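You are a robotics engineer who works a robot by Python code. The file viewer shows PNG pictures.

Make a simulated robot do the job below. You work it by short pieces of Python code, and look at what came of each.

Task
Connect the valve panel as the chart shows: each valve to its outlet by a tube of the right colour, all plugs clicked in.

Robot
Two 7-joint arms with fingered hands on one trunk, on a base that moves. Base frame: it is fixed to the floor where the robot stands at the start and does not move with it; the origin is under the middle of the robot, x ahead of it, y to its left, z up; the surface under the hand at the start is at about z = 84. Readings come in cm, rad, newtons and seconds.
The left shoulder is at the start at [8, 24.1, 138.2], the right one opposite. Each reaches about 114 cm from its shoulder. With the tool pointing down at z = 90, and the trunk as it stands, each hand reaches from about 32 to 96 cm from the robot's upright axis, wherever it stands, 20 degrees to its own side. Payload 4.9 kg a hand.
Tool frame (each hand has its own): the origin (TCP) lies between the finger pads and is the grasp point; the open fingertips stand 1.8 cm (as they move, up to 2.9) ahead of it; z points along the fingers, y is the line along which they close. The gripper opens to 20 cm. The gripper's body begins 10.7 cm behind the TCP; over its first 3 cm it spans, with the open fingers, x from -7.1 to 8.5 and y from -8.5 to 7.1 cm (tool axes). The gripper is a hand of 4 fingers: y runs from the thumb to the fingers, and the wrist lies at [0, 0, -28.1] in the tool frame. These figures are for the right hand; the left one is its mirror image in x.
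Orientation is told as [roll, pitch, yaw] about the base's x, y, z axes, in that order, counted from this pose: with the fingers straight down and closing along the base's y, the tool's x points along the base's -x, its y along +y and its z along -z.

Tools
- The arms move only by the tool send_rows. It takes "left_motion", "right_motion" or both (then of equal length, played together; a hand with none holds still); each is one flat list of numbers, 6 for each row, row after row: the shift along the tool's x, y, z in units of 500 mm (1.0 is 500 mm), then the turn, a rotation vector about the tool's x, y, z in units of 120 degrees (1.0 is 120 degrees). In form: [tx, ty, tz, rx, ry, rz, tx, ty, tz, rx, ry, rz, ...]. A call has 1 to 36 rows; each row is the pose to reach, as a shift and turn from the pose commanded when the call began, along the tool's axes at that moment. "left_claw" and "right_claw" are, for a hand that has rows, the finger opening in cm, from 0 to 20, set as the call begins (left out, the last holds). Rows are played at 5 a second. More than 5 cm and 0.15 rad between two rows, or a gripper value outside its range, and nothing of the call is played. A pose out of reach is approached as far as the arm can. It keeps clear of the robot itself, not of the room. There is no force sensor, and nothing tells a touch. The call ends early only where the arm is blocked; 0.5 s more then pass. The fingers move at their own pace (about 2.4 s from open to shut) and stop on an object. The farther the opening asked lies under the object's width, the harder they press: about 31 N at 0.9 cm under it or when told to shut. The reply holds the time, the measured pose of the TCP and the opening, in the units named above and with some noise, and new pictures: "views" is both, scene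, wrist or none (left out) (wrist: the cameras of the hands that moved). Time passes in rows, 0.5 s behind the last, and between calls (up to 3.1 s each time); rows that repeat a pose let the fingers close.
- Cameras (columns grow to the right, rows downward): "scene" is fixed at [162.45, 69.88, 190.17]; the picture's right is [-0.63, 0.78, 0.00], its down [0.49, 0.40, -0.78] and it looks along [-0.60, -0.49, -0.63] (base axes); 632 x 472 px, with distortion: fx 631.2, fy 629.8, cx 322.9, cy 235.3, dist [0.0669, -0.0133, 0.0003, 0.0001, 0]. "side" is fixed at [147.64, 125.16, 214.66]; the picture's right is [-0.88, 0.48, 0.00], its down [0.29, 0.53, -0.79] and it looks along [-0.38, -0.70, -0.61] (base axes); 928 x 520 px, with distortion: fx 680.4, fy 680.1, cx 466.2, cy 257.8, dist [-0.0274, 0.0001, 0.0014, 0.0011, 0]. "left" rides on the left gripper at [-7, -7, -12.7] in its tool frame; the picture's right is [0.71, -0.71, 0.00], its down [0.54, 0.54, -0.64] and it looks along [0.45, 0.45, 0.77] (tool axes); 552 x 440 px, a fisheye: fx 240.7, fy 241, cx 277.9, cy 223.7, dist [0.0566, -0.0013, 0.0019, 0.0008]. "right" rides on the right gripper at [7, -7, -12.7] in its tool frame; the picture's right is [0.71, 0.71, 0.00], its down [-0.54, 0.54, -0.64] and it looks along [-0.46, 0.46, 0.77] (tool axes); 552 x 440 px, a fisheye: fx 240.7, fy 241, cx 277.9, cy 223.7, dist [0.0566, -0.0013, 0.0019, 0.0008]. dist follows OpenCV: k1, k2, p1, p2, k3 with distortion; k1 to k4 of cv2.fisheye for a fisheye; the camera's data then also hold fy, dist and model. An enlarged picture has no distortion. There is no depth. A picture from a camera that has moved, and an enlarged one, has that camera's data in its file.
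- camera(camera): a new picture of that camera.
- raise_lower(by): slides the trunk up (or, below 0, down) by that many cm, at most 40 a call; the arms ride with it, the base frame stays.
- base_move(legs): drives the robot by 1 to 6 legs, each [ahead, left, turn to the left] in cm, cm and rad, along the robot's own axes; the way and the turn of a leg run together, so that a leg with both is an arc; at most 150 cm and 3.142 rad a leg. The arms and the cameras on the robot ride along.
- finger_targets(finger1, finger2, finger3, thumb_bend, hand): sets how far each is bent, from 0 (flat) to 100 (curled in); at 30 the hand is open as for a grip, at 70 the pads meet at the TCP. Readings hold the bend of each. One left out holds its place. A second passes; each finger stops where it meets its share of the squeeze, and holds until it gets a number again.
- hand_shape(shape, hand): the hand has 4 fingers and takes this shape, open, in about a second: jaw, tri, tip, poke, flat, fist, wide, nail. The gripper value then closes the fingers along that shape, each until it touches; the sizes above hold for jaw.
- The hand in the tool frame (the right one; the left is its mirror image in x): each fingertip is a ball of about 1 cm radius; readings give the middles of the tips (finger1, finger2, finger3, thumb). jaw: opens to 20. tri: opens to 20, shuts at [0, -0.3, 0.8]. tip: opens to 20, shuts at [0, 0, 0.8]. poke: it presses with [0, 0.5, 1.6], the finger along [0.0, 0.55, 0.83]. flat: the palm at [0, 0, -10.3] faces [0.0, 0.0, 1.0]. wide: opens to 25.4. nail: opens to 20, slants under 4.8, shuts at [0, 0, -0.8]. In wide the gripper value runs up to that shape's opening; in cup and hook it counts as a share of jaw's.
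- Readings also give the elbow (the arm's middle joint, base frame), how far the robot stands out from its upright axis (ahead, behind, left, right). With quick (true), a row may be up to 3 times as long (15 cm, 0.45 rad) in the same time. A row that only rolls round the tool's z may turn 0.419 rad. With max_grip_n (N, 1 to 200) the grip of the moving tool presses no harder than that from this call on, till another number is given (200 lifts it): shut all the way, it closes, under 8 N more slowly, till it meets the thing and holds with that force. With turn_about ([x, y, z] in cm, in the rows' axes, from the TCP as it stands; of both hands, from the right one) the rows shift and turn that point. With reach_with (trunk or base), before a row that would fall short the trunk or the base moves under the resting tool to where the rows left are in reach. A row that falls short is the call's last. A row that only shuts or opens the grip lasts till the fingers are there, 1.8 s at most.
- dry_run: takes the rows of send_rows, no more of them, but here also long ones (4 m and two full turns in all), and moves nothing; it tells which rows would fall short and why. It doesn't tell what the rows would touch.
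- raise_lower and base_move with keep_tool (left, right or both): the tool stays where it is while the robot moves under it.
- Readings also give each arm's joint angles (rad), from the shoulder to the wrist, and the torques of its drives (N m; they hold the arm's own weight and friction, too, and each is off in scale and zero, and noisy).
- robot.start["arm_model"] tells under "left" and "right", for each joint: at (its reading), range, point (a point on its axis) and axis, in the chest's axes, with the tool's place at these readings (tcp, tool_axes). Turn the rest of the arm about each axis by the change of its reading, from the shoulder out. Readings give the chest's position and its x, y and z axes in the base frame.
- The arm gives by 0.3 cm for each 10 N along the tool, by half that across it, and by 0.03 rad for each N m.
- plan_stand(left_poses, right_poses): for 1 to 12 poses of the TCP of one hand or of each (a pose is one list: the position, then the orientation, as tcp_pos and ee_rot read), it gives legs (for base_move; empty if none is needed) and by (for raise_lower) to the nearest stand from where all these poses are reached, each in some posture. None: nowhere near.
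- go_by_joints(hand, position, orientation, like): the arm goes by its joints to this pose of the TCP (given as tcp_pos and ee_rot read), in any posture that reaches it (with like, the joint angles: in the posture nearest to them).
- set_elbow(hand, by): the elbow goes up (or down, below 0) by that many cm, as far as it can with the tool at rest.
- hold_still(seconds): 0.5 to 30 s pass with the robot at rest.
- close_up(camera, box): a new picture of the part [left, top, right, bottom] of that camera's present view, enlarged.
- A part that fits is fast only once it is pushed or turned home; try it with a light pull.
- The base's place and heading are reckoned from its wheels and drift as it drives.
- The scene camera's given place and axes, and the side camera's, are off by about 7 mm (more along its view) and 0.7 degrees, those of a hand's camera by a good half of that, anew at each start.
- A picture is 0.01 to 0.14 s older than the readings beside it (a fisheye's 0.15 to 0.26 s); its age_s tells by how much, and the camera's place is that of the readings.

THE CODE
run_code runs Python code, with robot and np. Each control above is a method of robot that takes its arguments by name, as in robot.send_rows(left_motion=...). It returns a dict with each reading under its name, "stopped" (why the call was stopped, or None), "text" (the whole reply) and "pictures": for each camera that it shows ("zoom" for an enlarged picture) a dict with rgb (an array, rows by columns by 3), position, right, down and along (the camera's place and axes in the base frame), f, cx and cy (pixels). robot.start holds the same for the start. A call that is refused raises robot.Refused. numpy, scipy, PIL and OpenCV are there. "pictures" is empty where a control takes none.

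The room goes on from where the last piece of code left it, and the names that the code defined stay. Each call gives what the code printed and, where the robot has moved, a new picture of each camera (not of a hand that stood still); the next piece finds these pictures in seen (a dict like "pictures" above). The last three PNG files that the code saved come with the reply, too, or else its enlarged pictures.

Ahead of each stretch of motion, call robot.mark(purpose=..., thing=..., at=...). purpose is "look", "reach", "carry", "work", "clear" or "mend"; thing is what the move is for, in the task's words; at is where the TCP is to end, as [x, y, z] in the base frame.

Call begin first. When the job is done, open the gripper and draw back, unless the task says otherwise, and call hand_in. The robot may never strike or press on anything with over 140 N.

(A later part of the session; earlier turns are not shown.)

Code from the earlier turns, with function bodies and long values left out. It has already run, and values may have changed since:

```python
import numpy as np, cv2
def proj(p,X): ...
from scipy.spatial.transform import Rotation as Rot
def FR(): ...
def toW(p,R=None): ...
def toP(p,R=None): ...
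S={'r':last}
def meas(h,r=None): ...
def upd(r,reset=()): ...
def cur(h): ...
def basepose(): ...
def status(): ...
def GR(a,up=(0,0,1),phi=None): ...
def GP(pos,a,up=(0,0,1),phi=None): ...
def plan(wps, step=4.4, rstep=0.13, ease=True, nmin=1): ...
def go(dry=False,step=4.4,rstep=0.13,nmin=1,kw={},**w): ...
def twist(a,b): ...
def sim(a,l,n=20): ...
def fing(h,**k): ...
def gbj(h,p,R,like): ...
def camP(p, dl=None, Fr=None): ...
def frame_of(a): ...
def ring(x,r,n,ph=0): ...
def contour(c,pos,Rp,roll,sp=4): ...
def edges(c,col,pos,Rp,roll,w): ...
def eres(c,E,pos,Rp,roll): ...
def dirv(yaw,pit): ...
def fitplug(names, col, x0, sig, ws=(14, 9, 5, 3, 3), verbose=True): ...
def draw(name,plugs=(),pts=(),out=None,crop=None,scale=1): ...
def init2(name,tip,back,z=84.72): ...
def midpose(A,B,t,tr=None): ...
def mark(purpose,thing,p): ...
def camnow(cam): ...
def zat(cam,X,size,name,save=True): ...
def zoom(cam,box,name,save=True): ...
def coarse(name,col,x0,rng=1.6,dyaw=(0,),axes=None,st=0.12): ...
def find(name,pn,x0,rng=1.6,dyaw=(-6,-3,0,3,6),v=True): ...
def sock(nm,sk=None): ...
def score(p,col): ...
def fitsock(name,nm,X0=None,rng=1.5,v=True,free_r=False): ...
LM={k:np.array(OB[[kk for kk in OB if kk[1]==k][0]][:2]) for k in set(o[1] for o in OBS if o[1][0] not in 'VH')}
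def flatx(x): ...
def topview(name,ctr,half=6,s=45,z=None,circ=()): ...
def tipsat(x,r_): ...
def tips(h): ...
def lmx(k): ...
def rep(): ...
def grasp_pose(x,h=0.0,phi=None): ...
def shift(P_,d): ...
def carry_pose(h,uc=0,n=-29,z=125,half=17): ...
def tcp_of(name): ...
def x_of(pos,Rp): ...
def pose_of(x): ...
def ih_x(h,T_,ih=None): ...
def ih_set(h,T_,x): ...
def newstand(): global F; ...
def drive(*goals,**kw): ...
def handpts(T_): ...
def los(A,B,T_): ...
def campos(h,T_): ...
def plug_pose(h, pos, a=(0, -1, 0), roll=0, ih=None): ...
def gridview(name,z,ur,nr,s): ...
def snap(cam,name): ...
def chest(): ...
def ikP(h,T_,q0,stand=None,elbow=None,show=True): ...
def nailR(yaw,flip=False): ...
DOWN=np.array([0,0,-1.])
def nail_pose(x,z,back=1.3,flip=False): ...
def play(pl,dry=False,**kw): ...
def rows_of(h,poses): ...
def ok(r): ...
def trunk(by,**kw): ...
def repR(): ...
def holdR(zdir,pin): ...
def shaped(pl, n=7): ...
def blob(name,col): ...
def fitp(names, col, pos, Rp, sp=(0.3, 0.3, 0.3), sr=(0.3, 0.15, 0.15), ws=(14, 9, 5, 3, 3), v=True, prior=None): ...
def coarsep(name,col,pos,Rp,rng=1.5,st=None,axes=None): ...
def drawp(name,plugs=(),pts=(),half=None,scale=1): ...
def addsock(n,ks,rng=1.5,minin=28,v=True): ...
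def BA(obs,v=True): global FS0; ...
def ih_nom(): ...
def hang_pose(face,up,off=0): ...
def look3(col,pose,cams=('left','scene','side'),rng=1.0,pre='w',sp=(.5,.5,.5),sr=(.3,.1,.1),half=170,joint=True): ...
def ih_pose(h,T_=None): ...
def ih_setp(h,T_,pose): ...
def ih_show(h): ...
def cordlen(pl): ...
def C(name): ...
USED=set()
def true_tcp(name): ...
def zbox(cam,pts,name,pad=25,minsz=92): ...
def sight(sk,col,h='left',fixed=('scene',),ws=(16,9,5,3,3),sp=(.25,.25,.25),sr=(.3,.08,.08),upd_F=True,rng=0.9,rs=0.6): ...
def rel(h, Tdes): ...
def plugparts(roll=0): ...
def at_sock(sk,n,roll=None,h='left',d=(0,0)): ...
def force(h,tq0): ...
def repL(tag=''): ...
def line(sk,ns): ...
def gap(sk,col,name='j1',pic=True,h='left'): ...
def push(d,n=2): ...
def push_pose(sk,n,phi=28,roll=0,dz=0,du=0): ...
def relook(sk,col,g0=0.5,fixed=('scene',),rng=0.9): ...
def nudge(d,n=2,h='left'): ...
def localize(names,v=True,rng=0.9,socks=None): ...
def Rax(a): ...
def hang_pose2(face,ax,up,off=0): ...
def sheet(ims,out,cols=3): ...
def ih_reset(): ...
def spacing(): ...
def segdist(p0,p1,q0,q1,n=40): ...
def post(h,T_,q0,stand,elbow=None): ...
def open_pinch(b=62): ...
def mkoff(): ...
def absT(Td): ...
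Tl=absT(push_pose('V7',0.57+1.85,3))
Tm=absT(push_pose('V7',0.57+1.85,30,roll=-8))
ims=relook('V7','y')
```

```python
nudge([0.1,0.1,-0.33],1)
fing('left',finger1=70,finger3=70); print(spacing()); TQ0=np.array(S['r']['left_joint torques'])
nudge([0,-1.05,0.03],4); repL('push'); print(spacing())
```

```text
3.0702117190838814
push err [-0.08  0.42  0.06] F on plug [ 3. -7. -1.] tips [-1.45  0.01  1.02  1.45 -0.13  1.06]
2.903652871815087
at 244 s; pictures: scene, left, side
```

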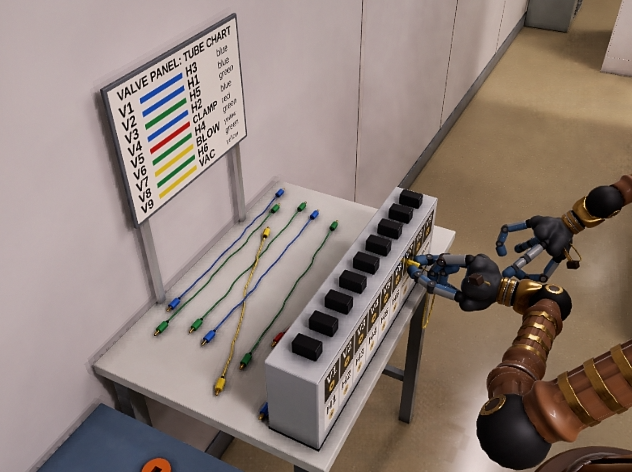

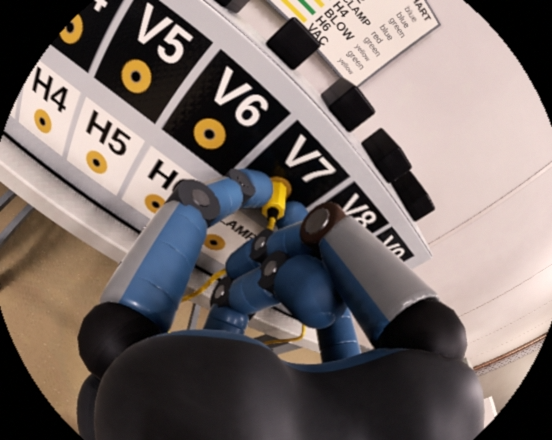

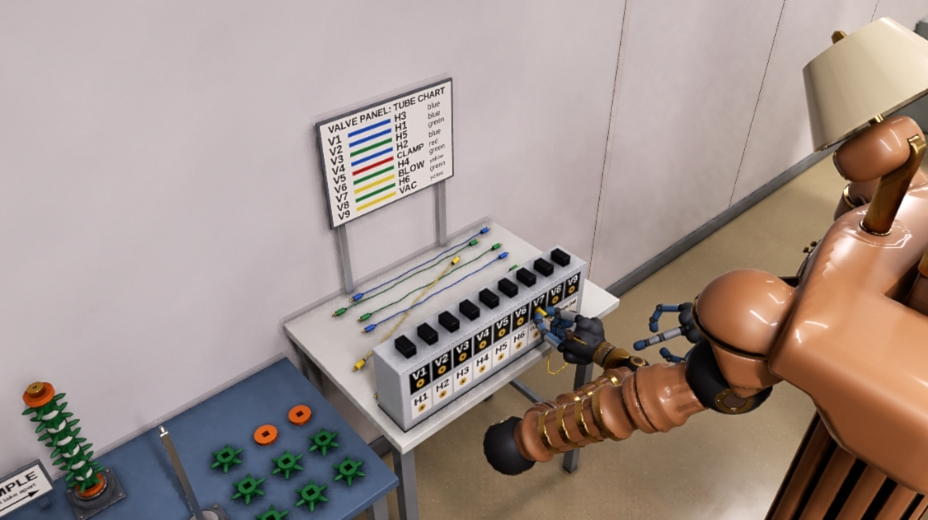

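```python
ims=relook('V7','y'); sheet(ims,'a',2); repL()
```

```text
gap 0.08 axis(u,z) [-1.   3.4] 126 tips [ 1.38  1.8  -0.07 -1.52  1.75  0.07]
 err [-0.08  0.42  0.06] F on plug [ 3. -7. -1.] tips [-1.45  0.01  1.02  1.45 -0.13  1.06]
at 244 s; pictures: a.png
```

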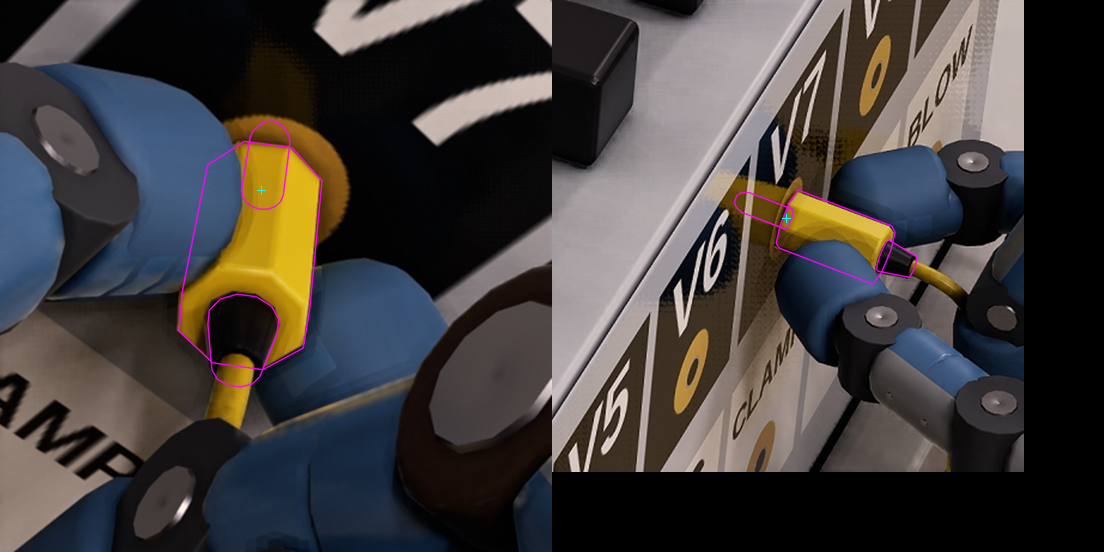

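```python
nudge([0,-0.42,0.03],2); repL('push'); print(spacing())
```

```text
push err [-0.12  0.81  0.21] F on plug [  1. -15.  -2.] tips [-1.44  0.    0.93  1.49  0.02  1.09]
2.9344335058065294
at 245 s; pictures: scene, side
```

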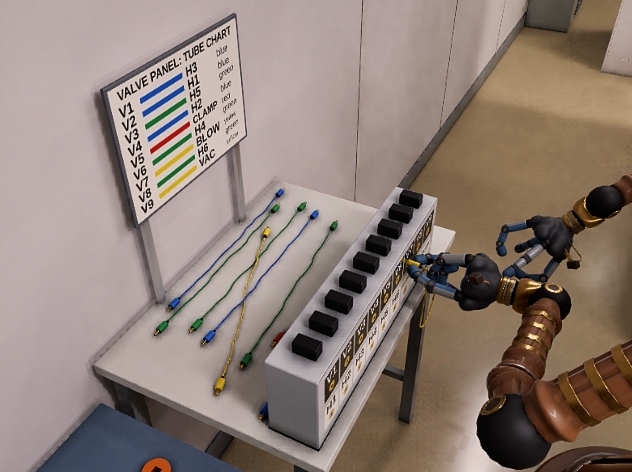

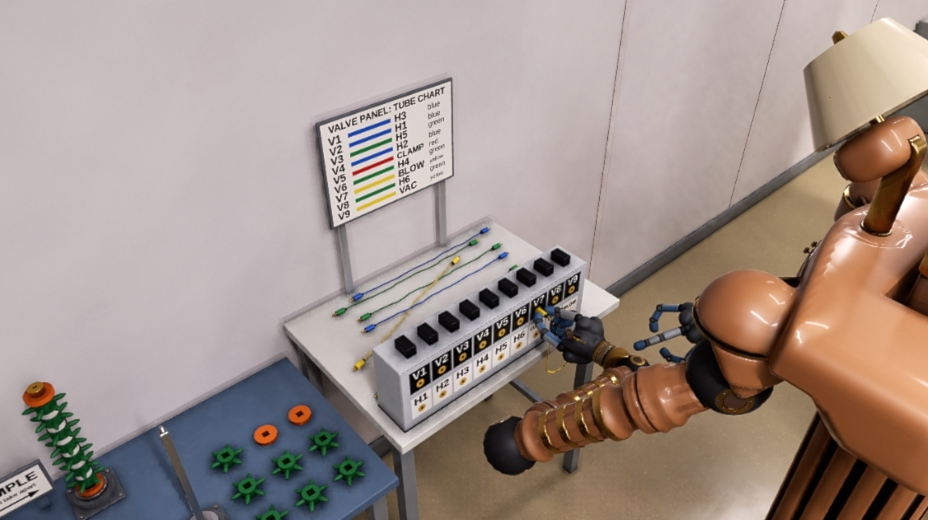

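```python
ims=relook('V7','y'); sheet(ims,'a',2); repL()
```

```text
gap 0.06 axis(u,z) [-0.6  1.8] 122 tips [ 1.35  1.77  0.06 -1.58  1.61  0.03]
 err [-0.12  0.81  0.21] F on plug [  1. -15.  -2.] tips [-1.44  0.    0.93  1.49  0.02  1.09]
at 245 s; pictures: a.png
```

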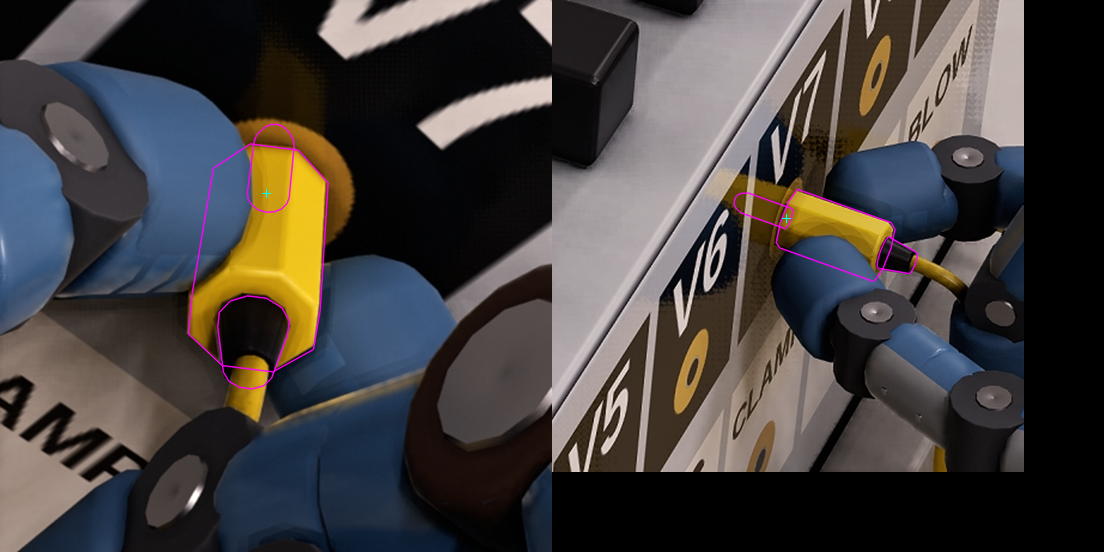

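```python
s0=sock('V7')
zat('scene',s0+[0,1,0],40,'s1',0); zat('side',s0+[0,1,0],50,'s2',0); zat('right',s0+[-5,1,-4],120,'s3',0)
sheet([C(n)['rgb'] for n in ['s1','s2','s3']],'a',3)
print(proj(camnow('right'),s0))
```

```text
[[561.37  97.71]]
at 245 s; pictures: a.png
```

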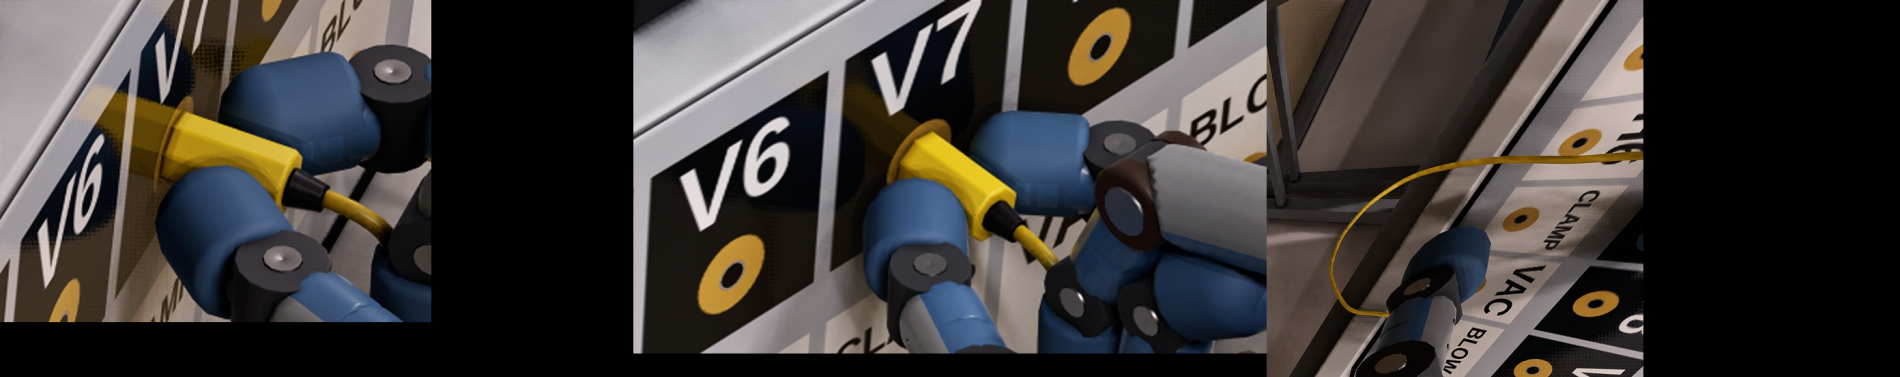

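```python
nudge([0.03,-0.38,0.0],2); repL('push'); print(spacing())
```

```text
push err [-0.14  0.65  0.05] F on plug [ -1. -15.  -1.] tips [-1.5   0.    0.96  1.49  0.02  1.09]
2.99289157839037
at 245 s; pictures: scene, left, side
```

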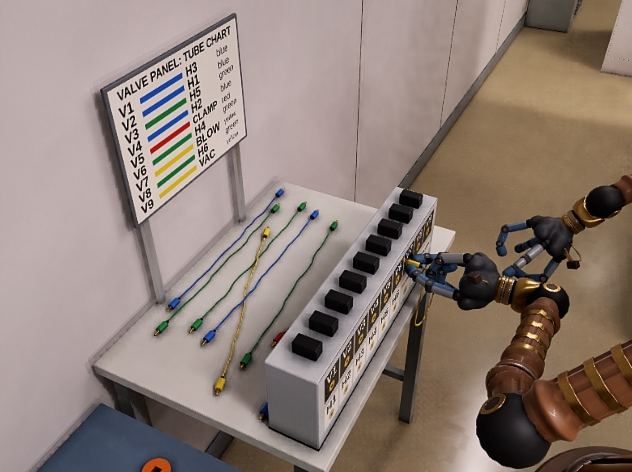

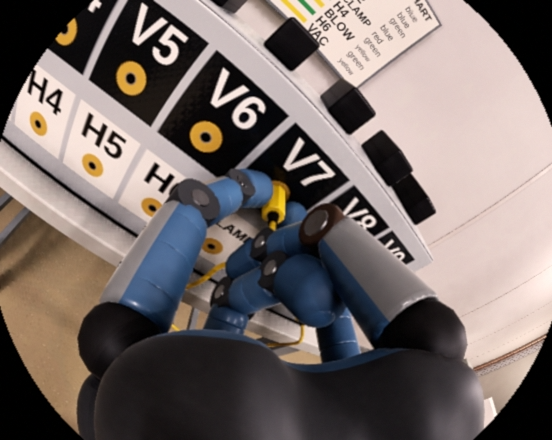

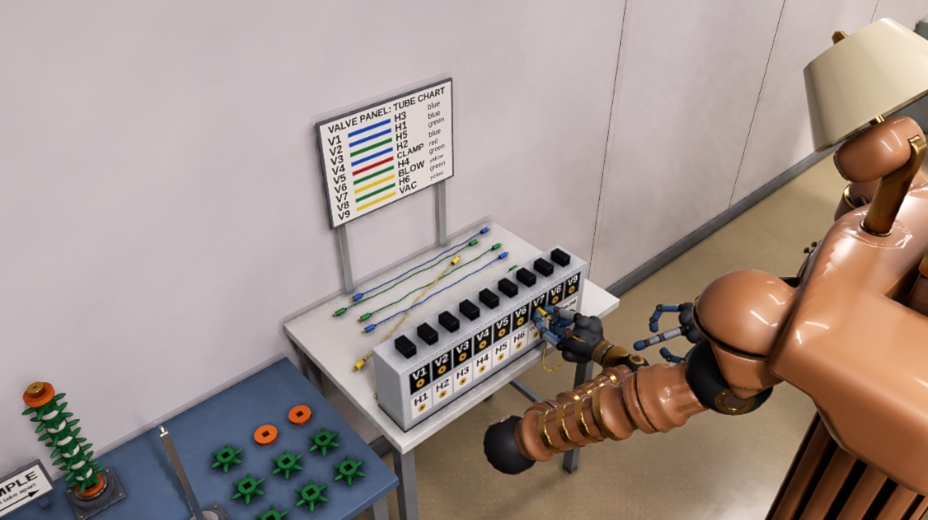

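```python
ims=relook('V7','y'); sheet(ims,'a',2); repL()
```

```text
gap 0.04 axis(u,z) [0.2 0.7] 127 tips [ 1.36  1.38  0.06 -1.63  1.24  0.03]
 err [-0.14  0.65  0.05] F on plug [ -1. -15.  -1.] tips [-1.5   0.    0.96  1.49  0.02  1.09]
at 245 s; pictures: a.png
```

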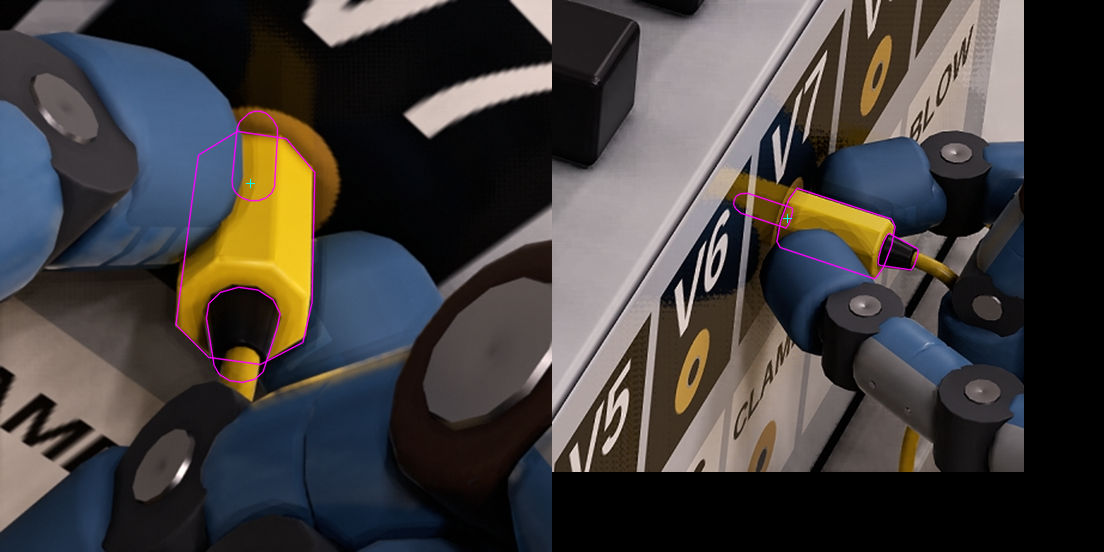

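```python
nudge([0,1.15,0],3); repL('pull'); print(spacing())
```

```text
pull err [-0.16 -0.19  0.03] F on plug [ 2.  5. -0.] tips [-1.59 -0.03  1.11  1.49  0.02  1.09]
3.0804707432468823
at 247 s; pictures: scene, side
```

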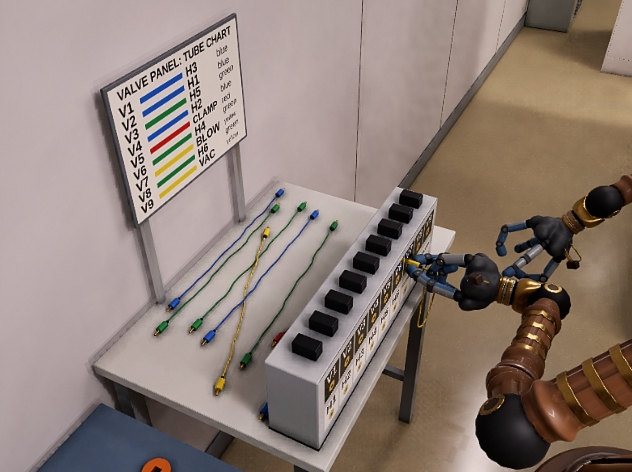

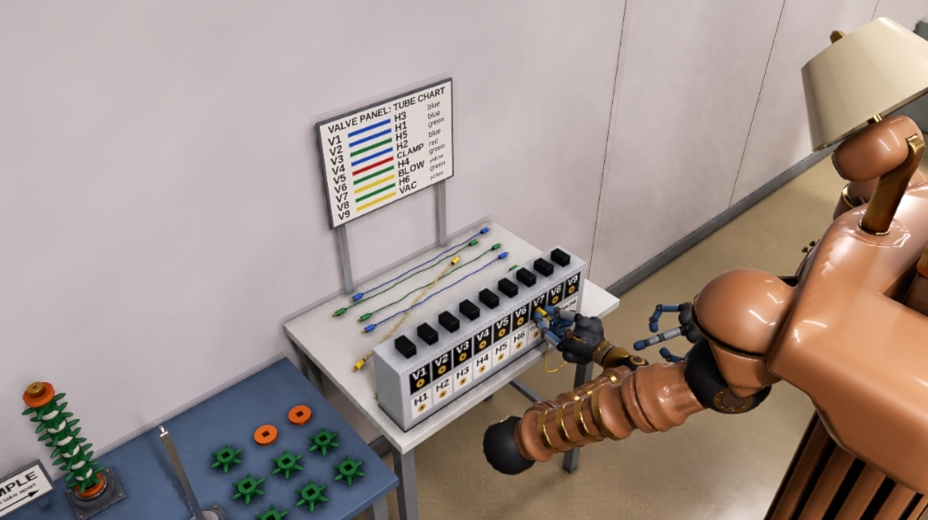

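```python
ims=relook('V7','y'); sheet(ims,'a',2); repL()
```

```text
gap -0.07 axis(u,z) [1.8 2.7] 113 tips [ 1.55  1.47  0.08 -1.53  1.48  0.03]
 err [-0.16 -0.19  0.03] F on plug [ 2.  5. -0.] tips [-1.59 -0.03  1.11  1.49  0.02  1.09]
at 247 s; pictures: a.png
```

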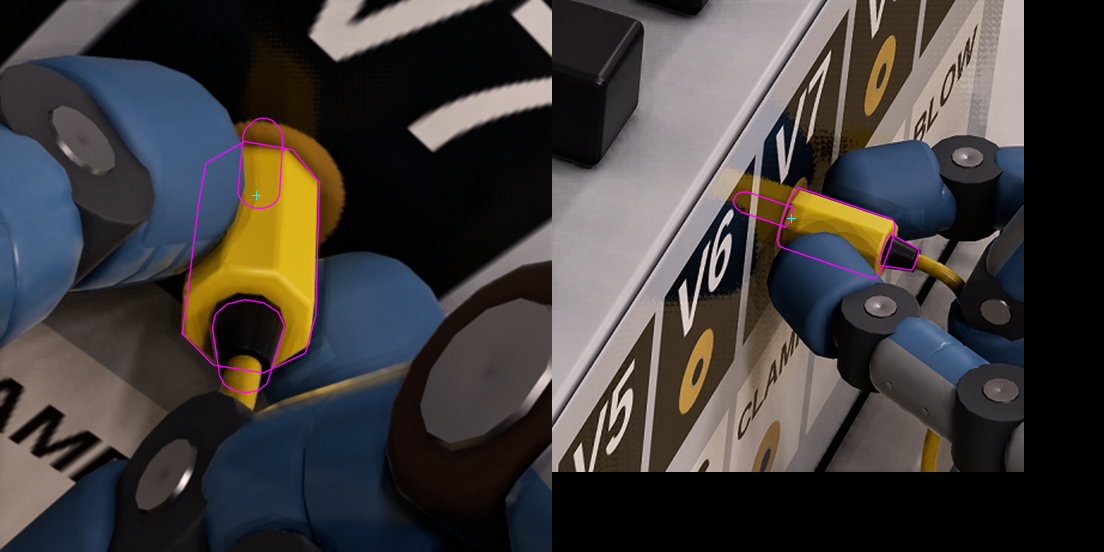

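```python
USED.add('V7')
print(list(LM.keys())); x0=lmx('b2R'); print(x0)
zat('scene',x0[:3],70,'t1',0); zat('side',x0[:3],90,'t2',0)
xa=find('t1','b2R',x0); xb=find('t2','b2R',x0)
def BP(ahead,left,z):
    b=basepose(); c,s=np.cos(b[2]),np.sin(b[2]); return np.array([b[0]+c*ahead-s*left,b[1]+s*ahead+c*left,z])
UPR=np.array([0.8,0.6,0])
def readyL(): return BP(52,28,122),GR(DOWN,UPR)
TL=cur('left'); TR=cur('right')
L1=shift(TL,[0,8,0]); L3=readyL(); L2=(np.array([-3,16,108.]),midpose(TL,L3,0.45)[1])
R3=(np.array([-38,-14,118.]),nailR(x0[3])); R1=(np.array([-46,17,88.]),midpose(TR,R3,0.15)[1]); R2=(np.array([-45,11,116.]),midpose(TR,R3,0.7)[1])
r=go(left=[L1,L2,L3],right=[R1,R2,R3],dry=True)
sheet([C('t1')['rgb'],C('t2')['rgb']],'a',2)
```

```text
['b1L', 'g2R', 'y2L', 'y2R', 'g1L', 'y1L', 'b2R', 'y1R', 'rR', 'b3R', 'g3L', 'rL', 'b2L', 'b3L', 'g1R', 'b1R', 'g2L', 'g3R']
[-35.32 -35.3   84.61  -3.13   0.     0.  ]
b2R ['t1'] b [-35.36 -35.32  84.61] yaw -179.3 pitch 0.0 roll -0 ['61/67']
b2R ['t2'] b [-35.27 -35.29  84.61] yaw -178.9 pitch -0.0 roll 0 ['69/73']
rows 26 left hand would fall short: row 12, 13, 14, 15, 16, 17, 18, 19, 20, 21, 22, 23, 24, 25, 26 (row 12: joint 4 at its end (1 is at the shoulder); short by 1.3 cm and 0.105 rad; another posture of the arm reaches the last pose; with reach_with the robot looks for
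at 247 s; pictures: scene, side, a.png
```

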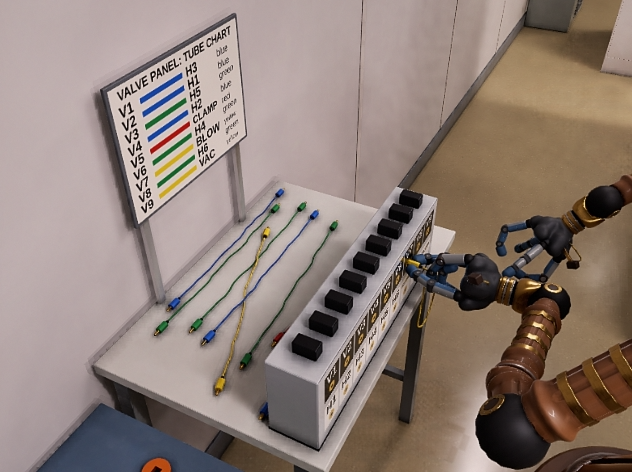

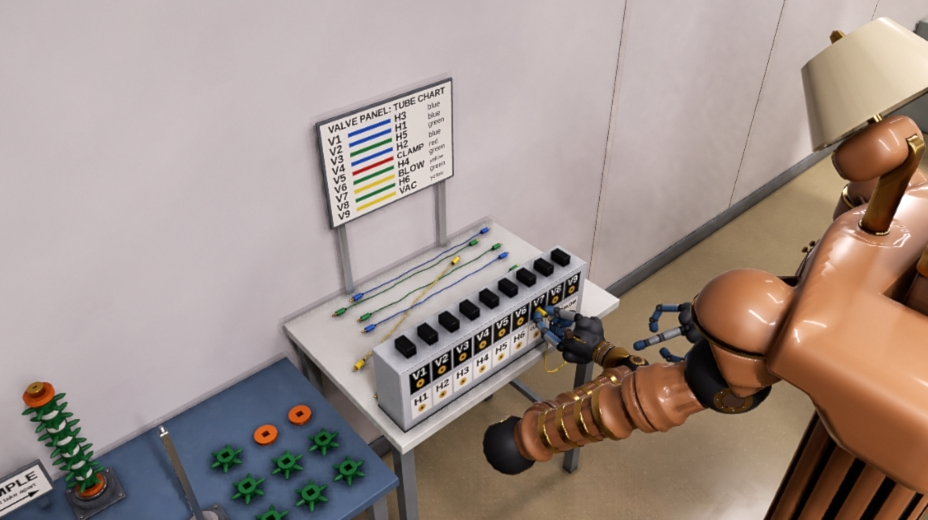

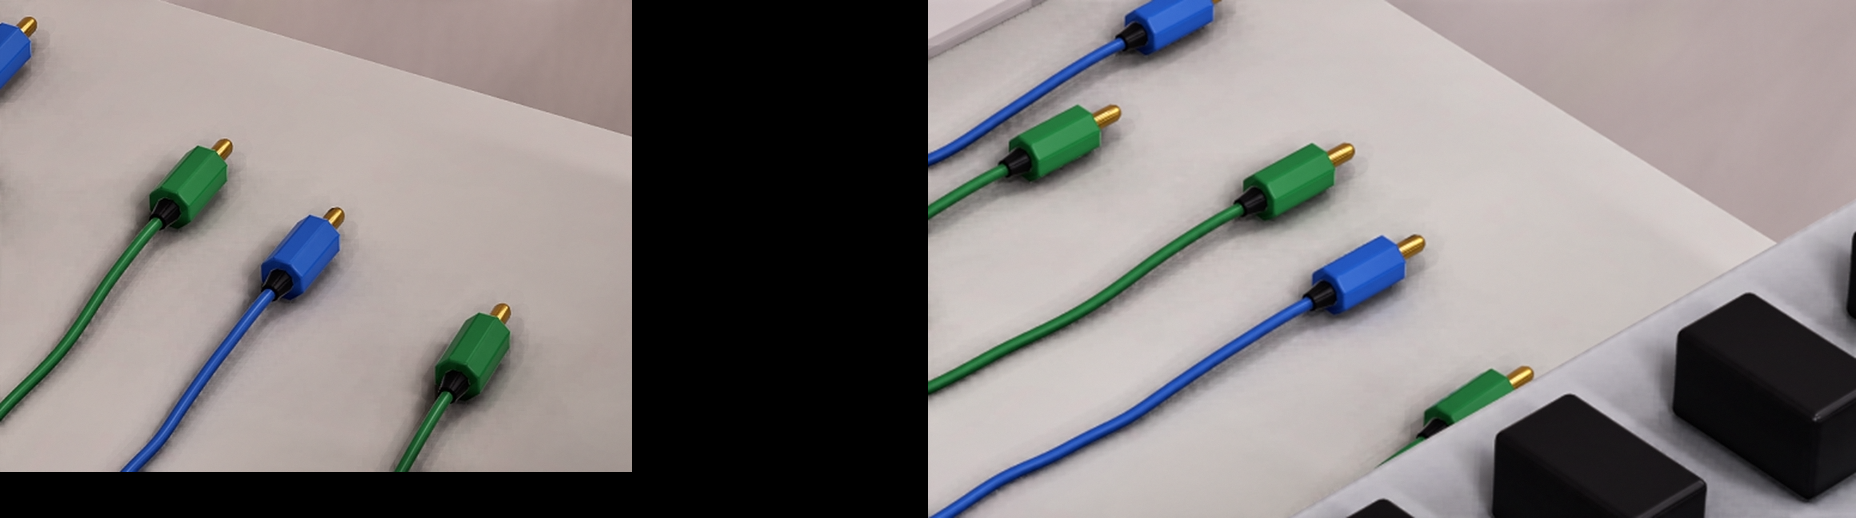

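```python
def shoulder(h): 
    c,Rb=chest(); return c+Rb@np.array([8,24.1*(1 if h=='left' else -1),0])
def wdist(pl,h): 
    s=shoulder(h); return np.array([np.linalg.norm(p-28.1*R[:,2]-s) for p,R in pl[h]]).round(0)
def readyL(): return BP(58,28,122),GR(DOWN,UPR)
L1=shift(TL,[0,7,0]); L3=readyL(); L2=(np.array([3,11,104.]),midpose(TL,L3,0.5)[1])
pl=plan(dict(left=[L1,L2,L3],right=[R1,R2,R3])); print(wdist(pl,'left'),wdist(pl,'right'))
r=play(pl,dry=True)
```

```text
[53. 51. 50. 49. 48. 46. 44. 42. 40. 38. 37. 35. 34. 33. 32. 32. 32. 33. 34. 35. 37. 38. 39. 41. 42. 43.] [47. 44. 42. 40. 38. 38. 38. 38. 39. 40. 40. 41. 43. 44. 46. 48. 50. 53. 56. 58. 61. 64. 67. 70. 73. 74.]
rows 26 left hand would fall short: row 15, 16, 17, 18, 19, 20, 21, 22 (row 15: joint 4 at its end (1 is at the shoulder); short by 1.8 cm and 0.122 rad; another posture of the arm reaches the last pose; with reach_with the robot looks for a place from which the rows
at 247 s; pictures: scene, side
```

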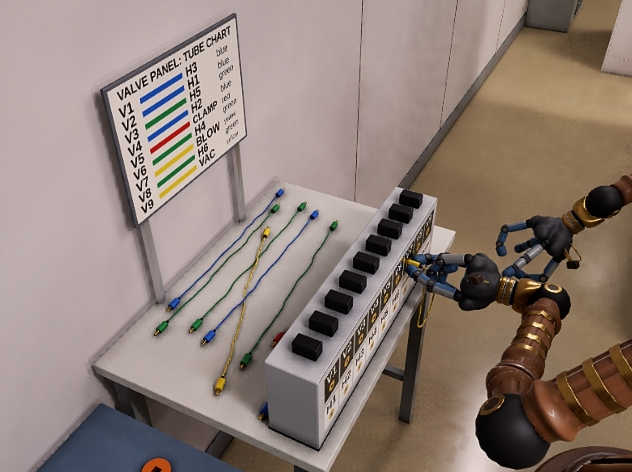

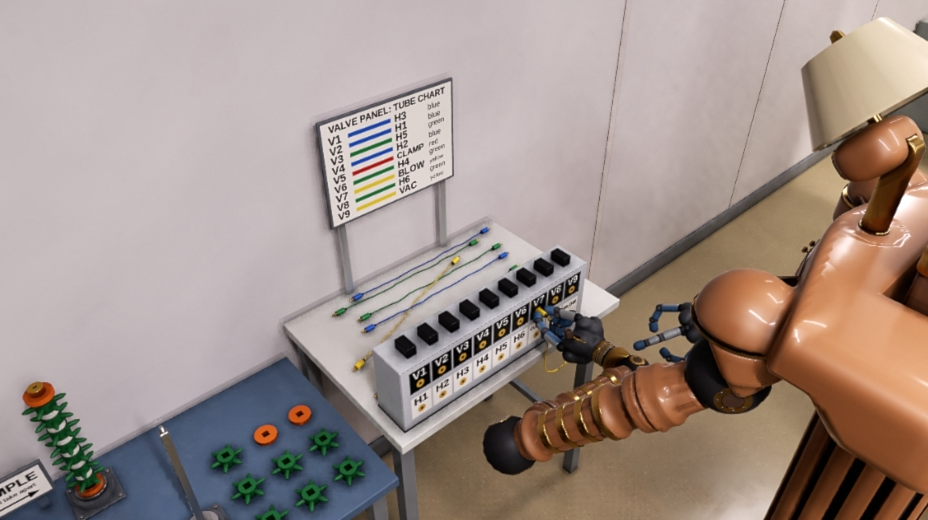

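```python
L2=(np.array([6,10.5,100.]),midpose(TL,L3,0.65)[1]); L3=(BP(59,30,121),L3[1])
def readyL(): return BP(59,30,121),GR(DOWN,UPR)
pl=plan(dict(left=[L1,L2,L3],right=[R1,R2,R3])); print(wdist(pl,'left'))
r=play(pl,dry=True)
if ok(r):
    mark('clear','yellow tube',L1[0]); open_pinch(58)
    pl0={h:pl[h][:5] for h in pl}; print([p for p,_ in pl0['left']])
    play(pl0,right_claw=2.8); status()
```

```text
[53. 51. 50. 50. 48. 47. 45. 44. 43. 41. 40. 38. 37. 36. 36. 35. 36. 36. 37. 38. 38. 40. 41. 42. 44. 45.]
rows 26 every row is in reach
bend [58.0, 100.0, 57.0, 92.0] spacing 8.09
[array([-12.57,   4.83,  97.33]), array([-12.57,   8.79,  97.33]), array([-12.47,   9.93,  97.34]), array([-11.7 ,  10.08,  97.39]), array([-10.45,  10.2 ,  97.5 ])]
t 250.4 base [-14.1   67.85] -89.8 chest z 138.42
left tcp [-10.24  10.08  97.63] err [ 0.21 -0.12  0.13] [-0.01  0.11  0.15] elbow [ 29.69  36.42 105.46] q [ 0.78  0.81 -2.28  2.15 -0.86 -1.72 -1.35] bend [57.0, 100.0, 57.0, 93.0]
right tcp [-45.72  16.05  98.24] err [0.21 0.2  0.01] [-0.17  0.15  0.14] elbow [-81.75  51.18 141.79] q [ 1.46  1.7  -2.13  2.42  0.82 -0.67  1.34] bend [0.0, 71.0, 0.0, 59.0]
at 250 s; pictures: scene, right, left, side
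```

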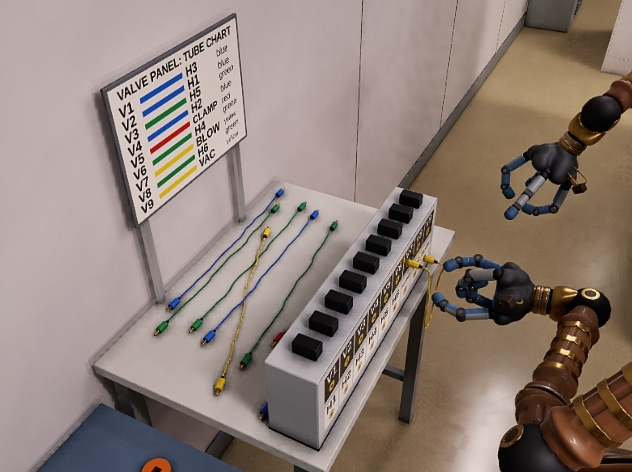

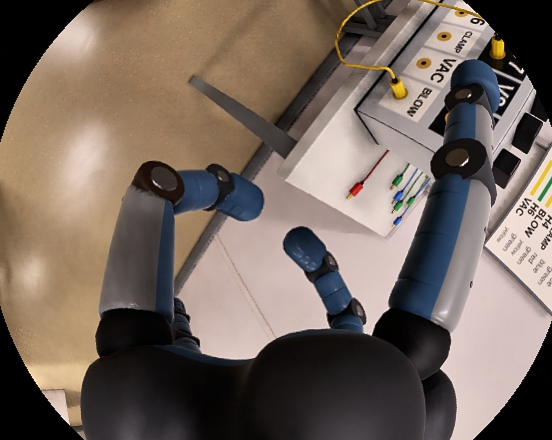

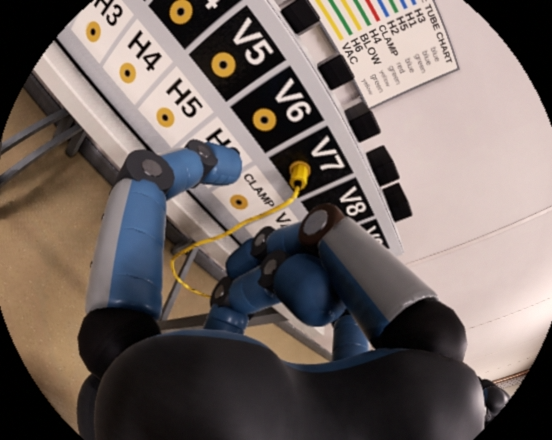

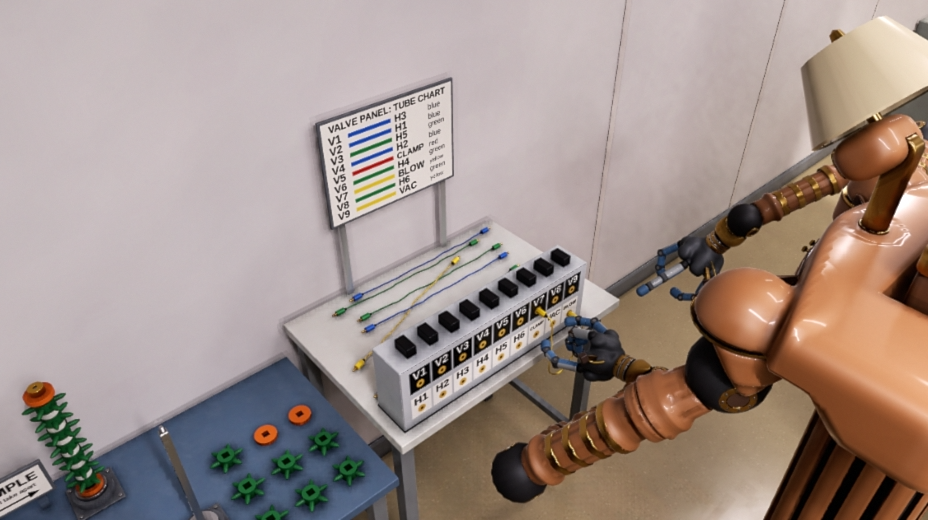

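```python
RN=np.stack([[0,-1,0],np.cross([0,0,1],[0,-1,0]),[0,0,1]],1).astype(float)
COL={}
for v,h_,c in [(1,3,'b'),(2,1,'b'),(3,5,'g'),(4,2,'b'),(5,7,'r'),(6,4,'g'),(7,9,'y'),(8,6,'g'),(9,8,'y')]: COL['V%d'%v]=c; COL['H%d'%h_]=c
def depth(sk,cams=('scene','side')):
    s0=sock(sk); ns=[]; out=[]; ims=[]
    for c in cams:
        zat(c,s0+[0,1.3,0],{'scene':70,'side':100}[c],'d'+c,0); n='d'+c; best=None
        for g in (0,0.4):
          for ro in (0,22):
            R0_=RN@Rot.from_euler('x',np.radians(ro)).as_matrix()
            p,R_=fitp([n],COL[sk],s0+[0,g,0],R0_,sp=(.4,.02,.02),sr=(.4,.05,.05),ws=(8,5,3,3),v=False)
            E=[e for e in edges(C(n),COL[sk],p,R_,0,3)[0] if e[0]==0]; sc=(np.abs(eres(C(n),E,p,R_,0))<1.3).sum()
            if best is None or sc>best[0]: best=(sc,p,R_)
        out.append('%s gap %.2f ax %s n%d'%(c,best[1][1],np.degrees(best[2][[0,2],0]).round(1),best[0])); ims.append(drawp(n,[best[1:]],[],half=130))
    print(sk,out); return ims
ims=depth('V7')+depth('H9'); sheet(ims,'a',4)
pl1={h:pl[h][5:] for h in pl}
mark('reach','blue tube',nail_pose(x0,83.95)[0]); play(pl1); status()
```

```text
V7 ['scene gap 0.03 ax [-0.1  0.2] n60', 'side gap 0.00 ax [-0.3  0.3] n56']
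H9 ['scene gap -0.08 ax [0.5 1. ] n61', 'side gap -0.18 ax [ 0.3 -0.1] n31']
t 255.8 base [-14.1   67.85] -89.8 chest z 138.28
left tcp [ 16.44   9.21 120.87] err [ 0.29  0.26 -0.13] [-0.1   0.13  0.07] elbow [ 42.54  50.17 108.41] q [ 1.37  0.8  -0.97  2.27  1.5  -1.59 -0.31] bend [57.0, 100.0, 57.0, 93.0]
right tcp [-37.97 -13.84 118.31] err [0.03 0.16 0.31] [-0.18  0.23  0.12] elbow [-59.83  22.33 149.54] q [ 0.62  1.84 -1.75  1.3   1.87 -1.47  0.63] bend [0.0, 71.0, 0.0, 59.0]
at 256 s; pictures: scene, right, left, side, a.png
```

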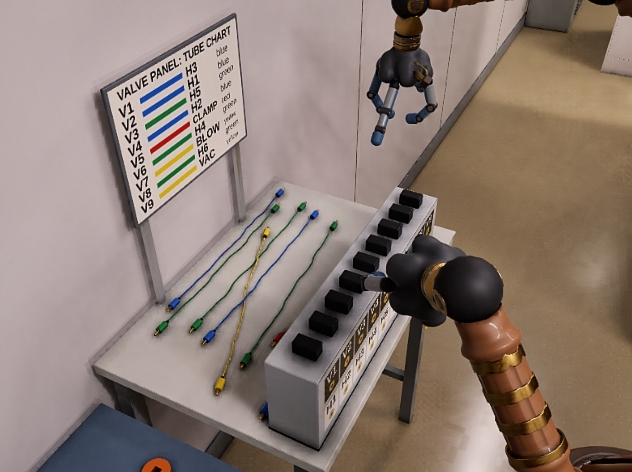

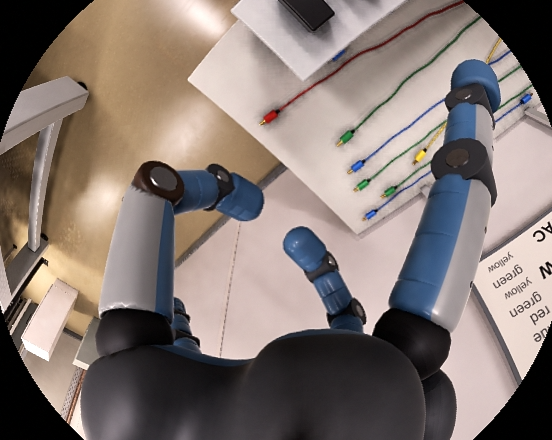

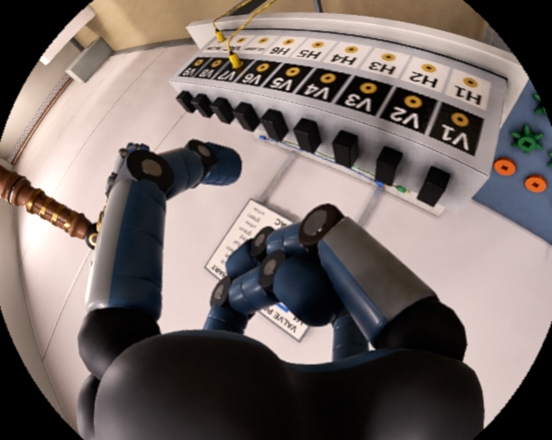

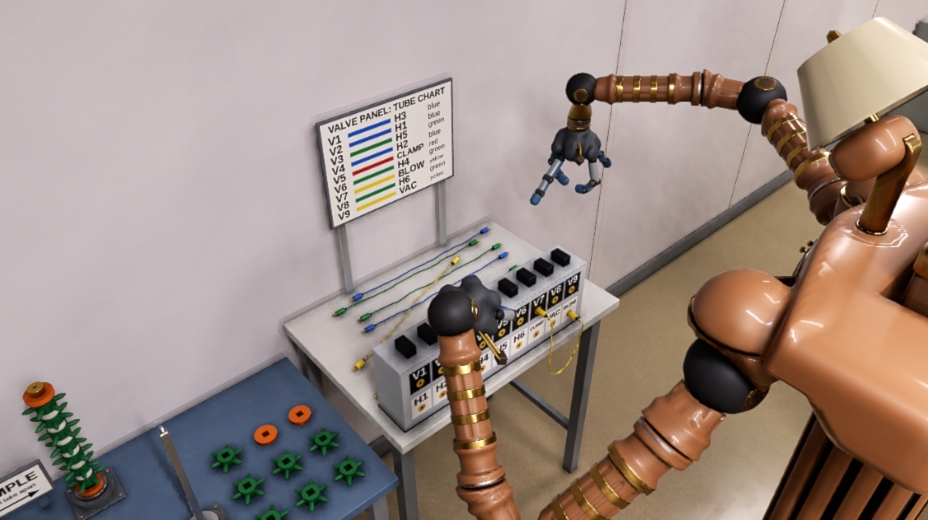

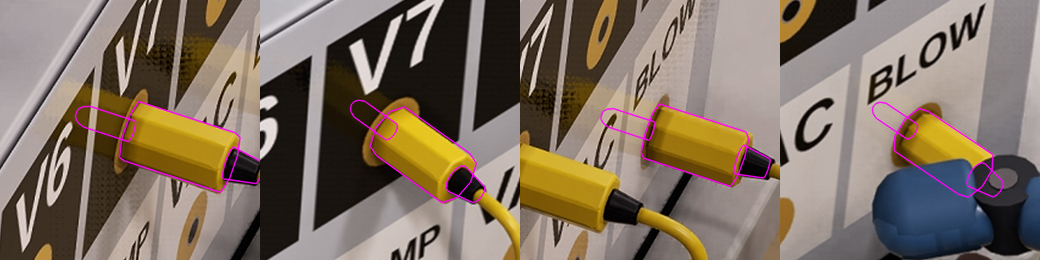

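```python
drive([-10,49,np.radians(-90)]); status()
xb=np.array(x0); 
Th=nail_pose(xb,90.5); r=go(right=[Th],dry=True)
if ok(r): go(right=[Th],step=4.0); status()
```

```text
t 258.4 base [-9.43 49.36] -90.0 chest z 138.24
left tcp [ 20.56  -9.9  120.88] err [0. 0. 0.] [0. 0. 0.] elbow [ 46.56  31.14 108.85] q [ 1.37  0.8  -0.97  2.27  1.5  -1.59 -0.31] bend [57.0, 100.0, 57.0, 93.0]
right tcp [-33.94 -32.8  118.19] err [0. 0. 0.] [0. 0. 0.] elbow [-55.65   3.04 149.53] q [ 0.62  1.84 -1.75  1.3   1.87 -1.47  0.63] bend [0.0, 71.0, 0.0, 59.0]
rows 8 every row is in reach
t 260.7 base [-9.44 49.37] -90.0 chest z 137.98
left tcp [ 20.55  -9.86 120.91] err [-0.01  0.04  0.03] [0. 0. 0.] elbow [ 46.82  31.08 108.6 ] q [ 1.37  0.8  -0.97  2.27  1.5  -1.59 -0.3 ] bend [57.0, 100.0, 57.0, 92.0]
right tcp [-33.92 -35.47  90.5 ] err [ 0.09 -0.19  0.  ] [-0.23 -0.12  0.01] elbow [-51.58   0.04 133.11] q [ 0.5   1.5  -1.95  1.07  1.68 -1.2   0.56] bend [0.0, 71.0, 0.0, 59.0]
at 261 s; pictures: scene, right, left, side
```

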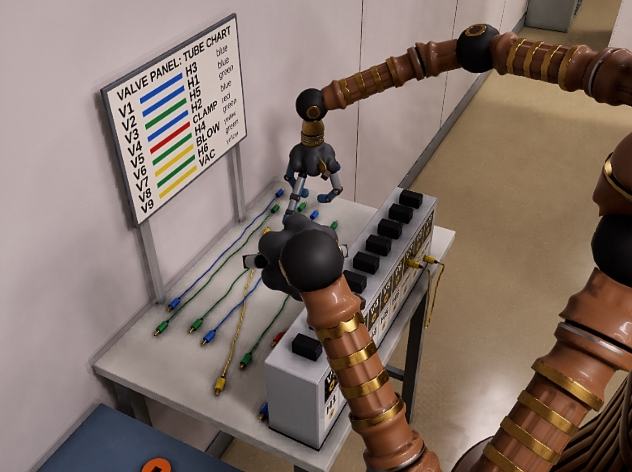

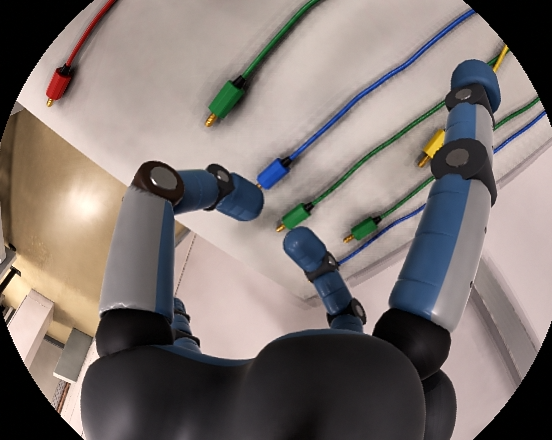

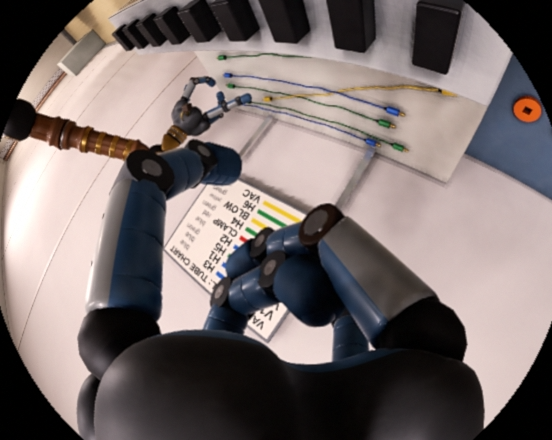

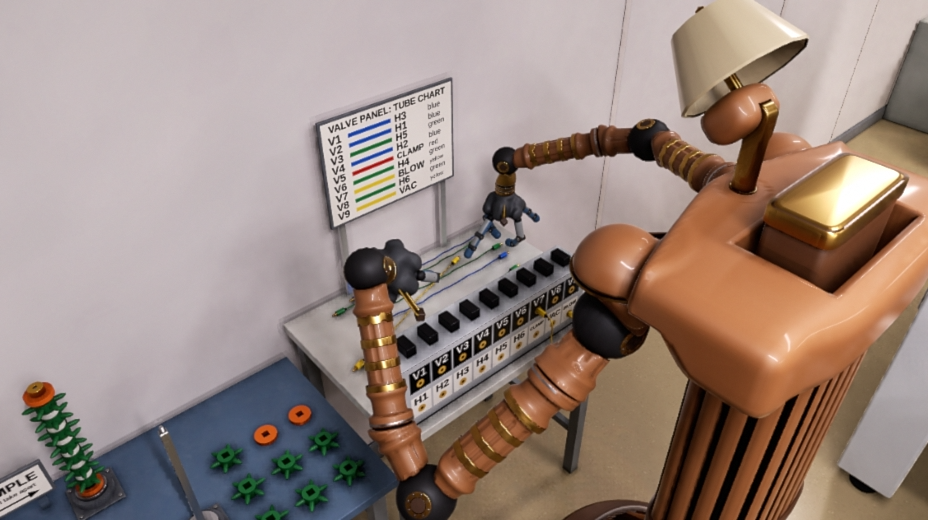

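```python
def seeplugs(cam,keys,rng=1.6,sz=110):
    out={}; ims=[]
    for k in keys:
        x_=XP[k]; zat(cam,x_[:3]-dirv(x_[3],0)*1.0,sz,'p'+k,0); x=find('p'+k,k,x_,rng=rng); out[k]=x; print('   d',x[:2]-x_[:2]); ims.append(draw('p'+k,[x]))
    sheet(ims,'a',4); return out
XP={k:lmx(k) for k in LM}
o=seeplugs('right',['b2R','g3R','g2R','g1R'])
print(tips('right'))
```

```text
b2R ['pb2R'] b [-35.15 -35.23  84.61] yaw -179.6 pitch -0.0 roll 0 ['101/136']
   d [0.17 0.07]
g3R ['pg3R'] g [-33.04 -28.12  84.62] yaw -175.2 pitch -0.0 roll 0 ['98/137']
   d [0.16 0.14]
g2R ['pg2R'] g [-36.86 -40.25  84.61] yaw -179.0 pitch 0.0 roll 0 ['79/118']
   d [0.14 0.02]
g1R ['pg1R'] g [-32.68 -46.7   84.61] yaw -179.3 pitch -0.0 roll -0 ['93/110']
   d [ 0.13 -0.05]
[[-19.36 -35.28  91.77]
 [-33.93 -37.78  91.3 ]
 [-48.57 -35.68  91.71]
 [-33.91 -33.11  91.26]]
at 261 s; pictures: a.png
```

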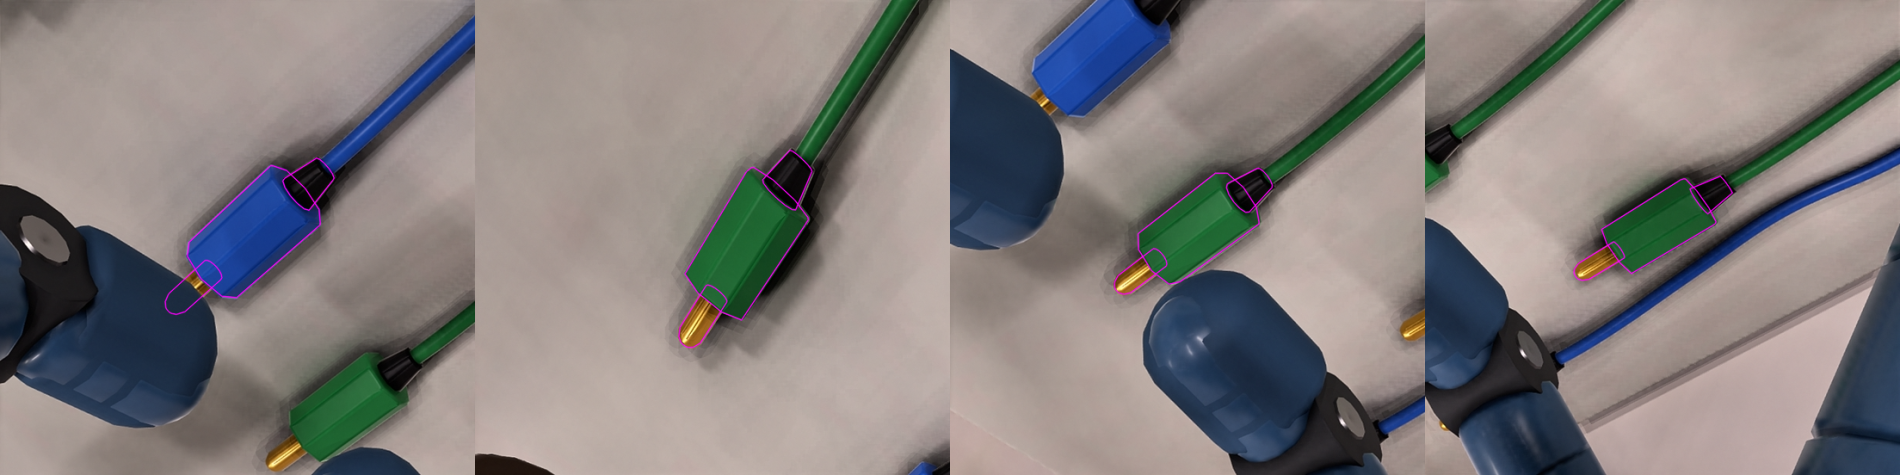

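```python
xb=o['b2R']; T0=nail_pose(xb,83.95)
play({'right':[nail_pose(xb,z) for z in (88.5,86.5,85.2,84.4,83.95)]}); repR()
play({'right':[T0]},right_claw=0,max_grip_n=5); repR()
```

```text
tcp [-33.62 -35.38  84.35] err [ 0.23 -0.16  0.4 ] tips z [85.59 85.25 85.59 85.1 ] [ 0.04  2.29 -0.88  0.05 -2.35 -0.77] open 2.89 tq [ 0.03 36.09  8.47 -2.43 -0.26 -0.17  0.12]
tcp [-33.69 -35.2   84.28] err [0.15 0.02 0.33] tips z [85.23 85.12 84.52 85.04] [ 0.01  1.59 -0.84  0.03 -1.53 -0.76] open 1.32 tq [-0.09 37.25  9.34 -2.71 -0.48 -0.28 -0.02]
at 264 s; pictures: scene, right, side
```

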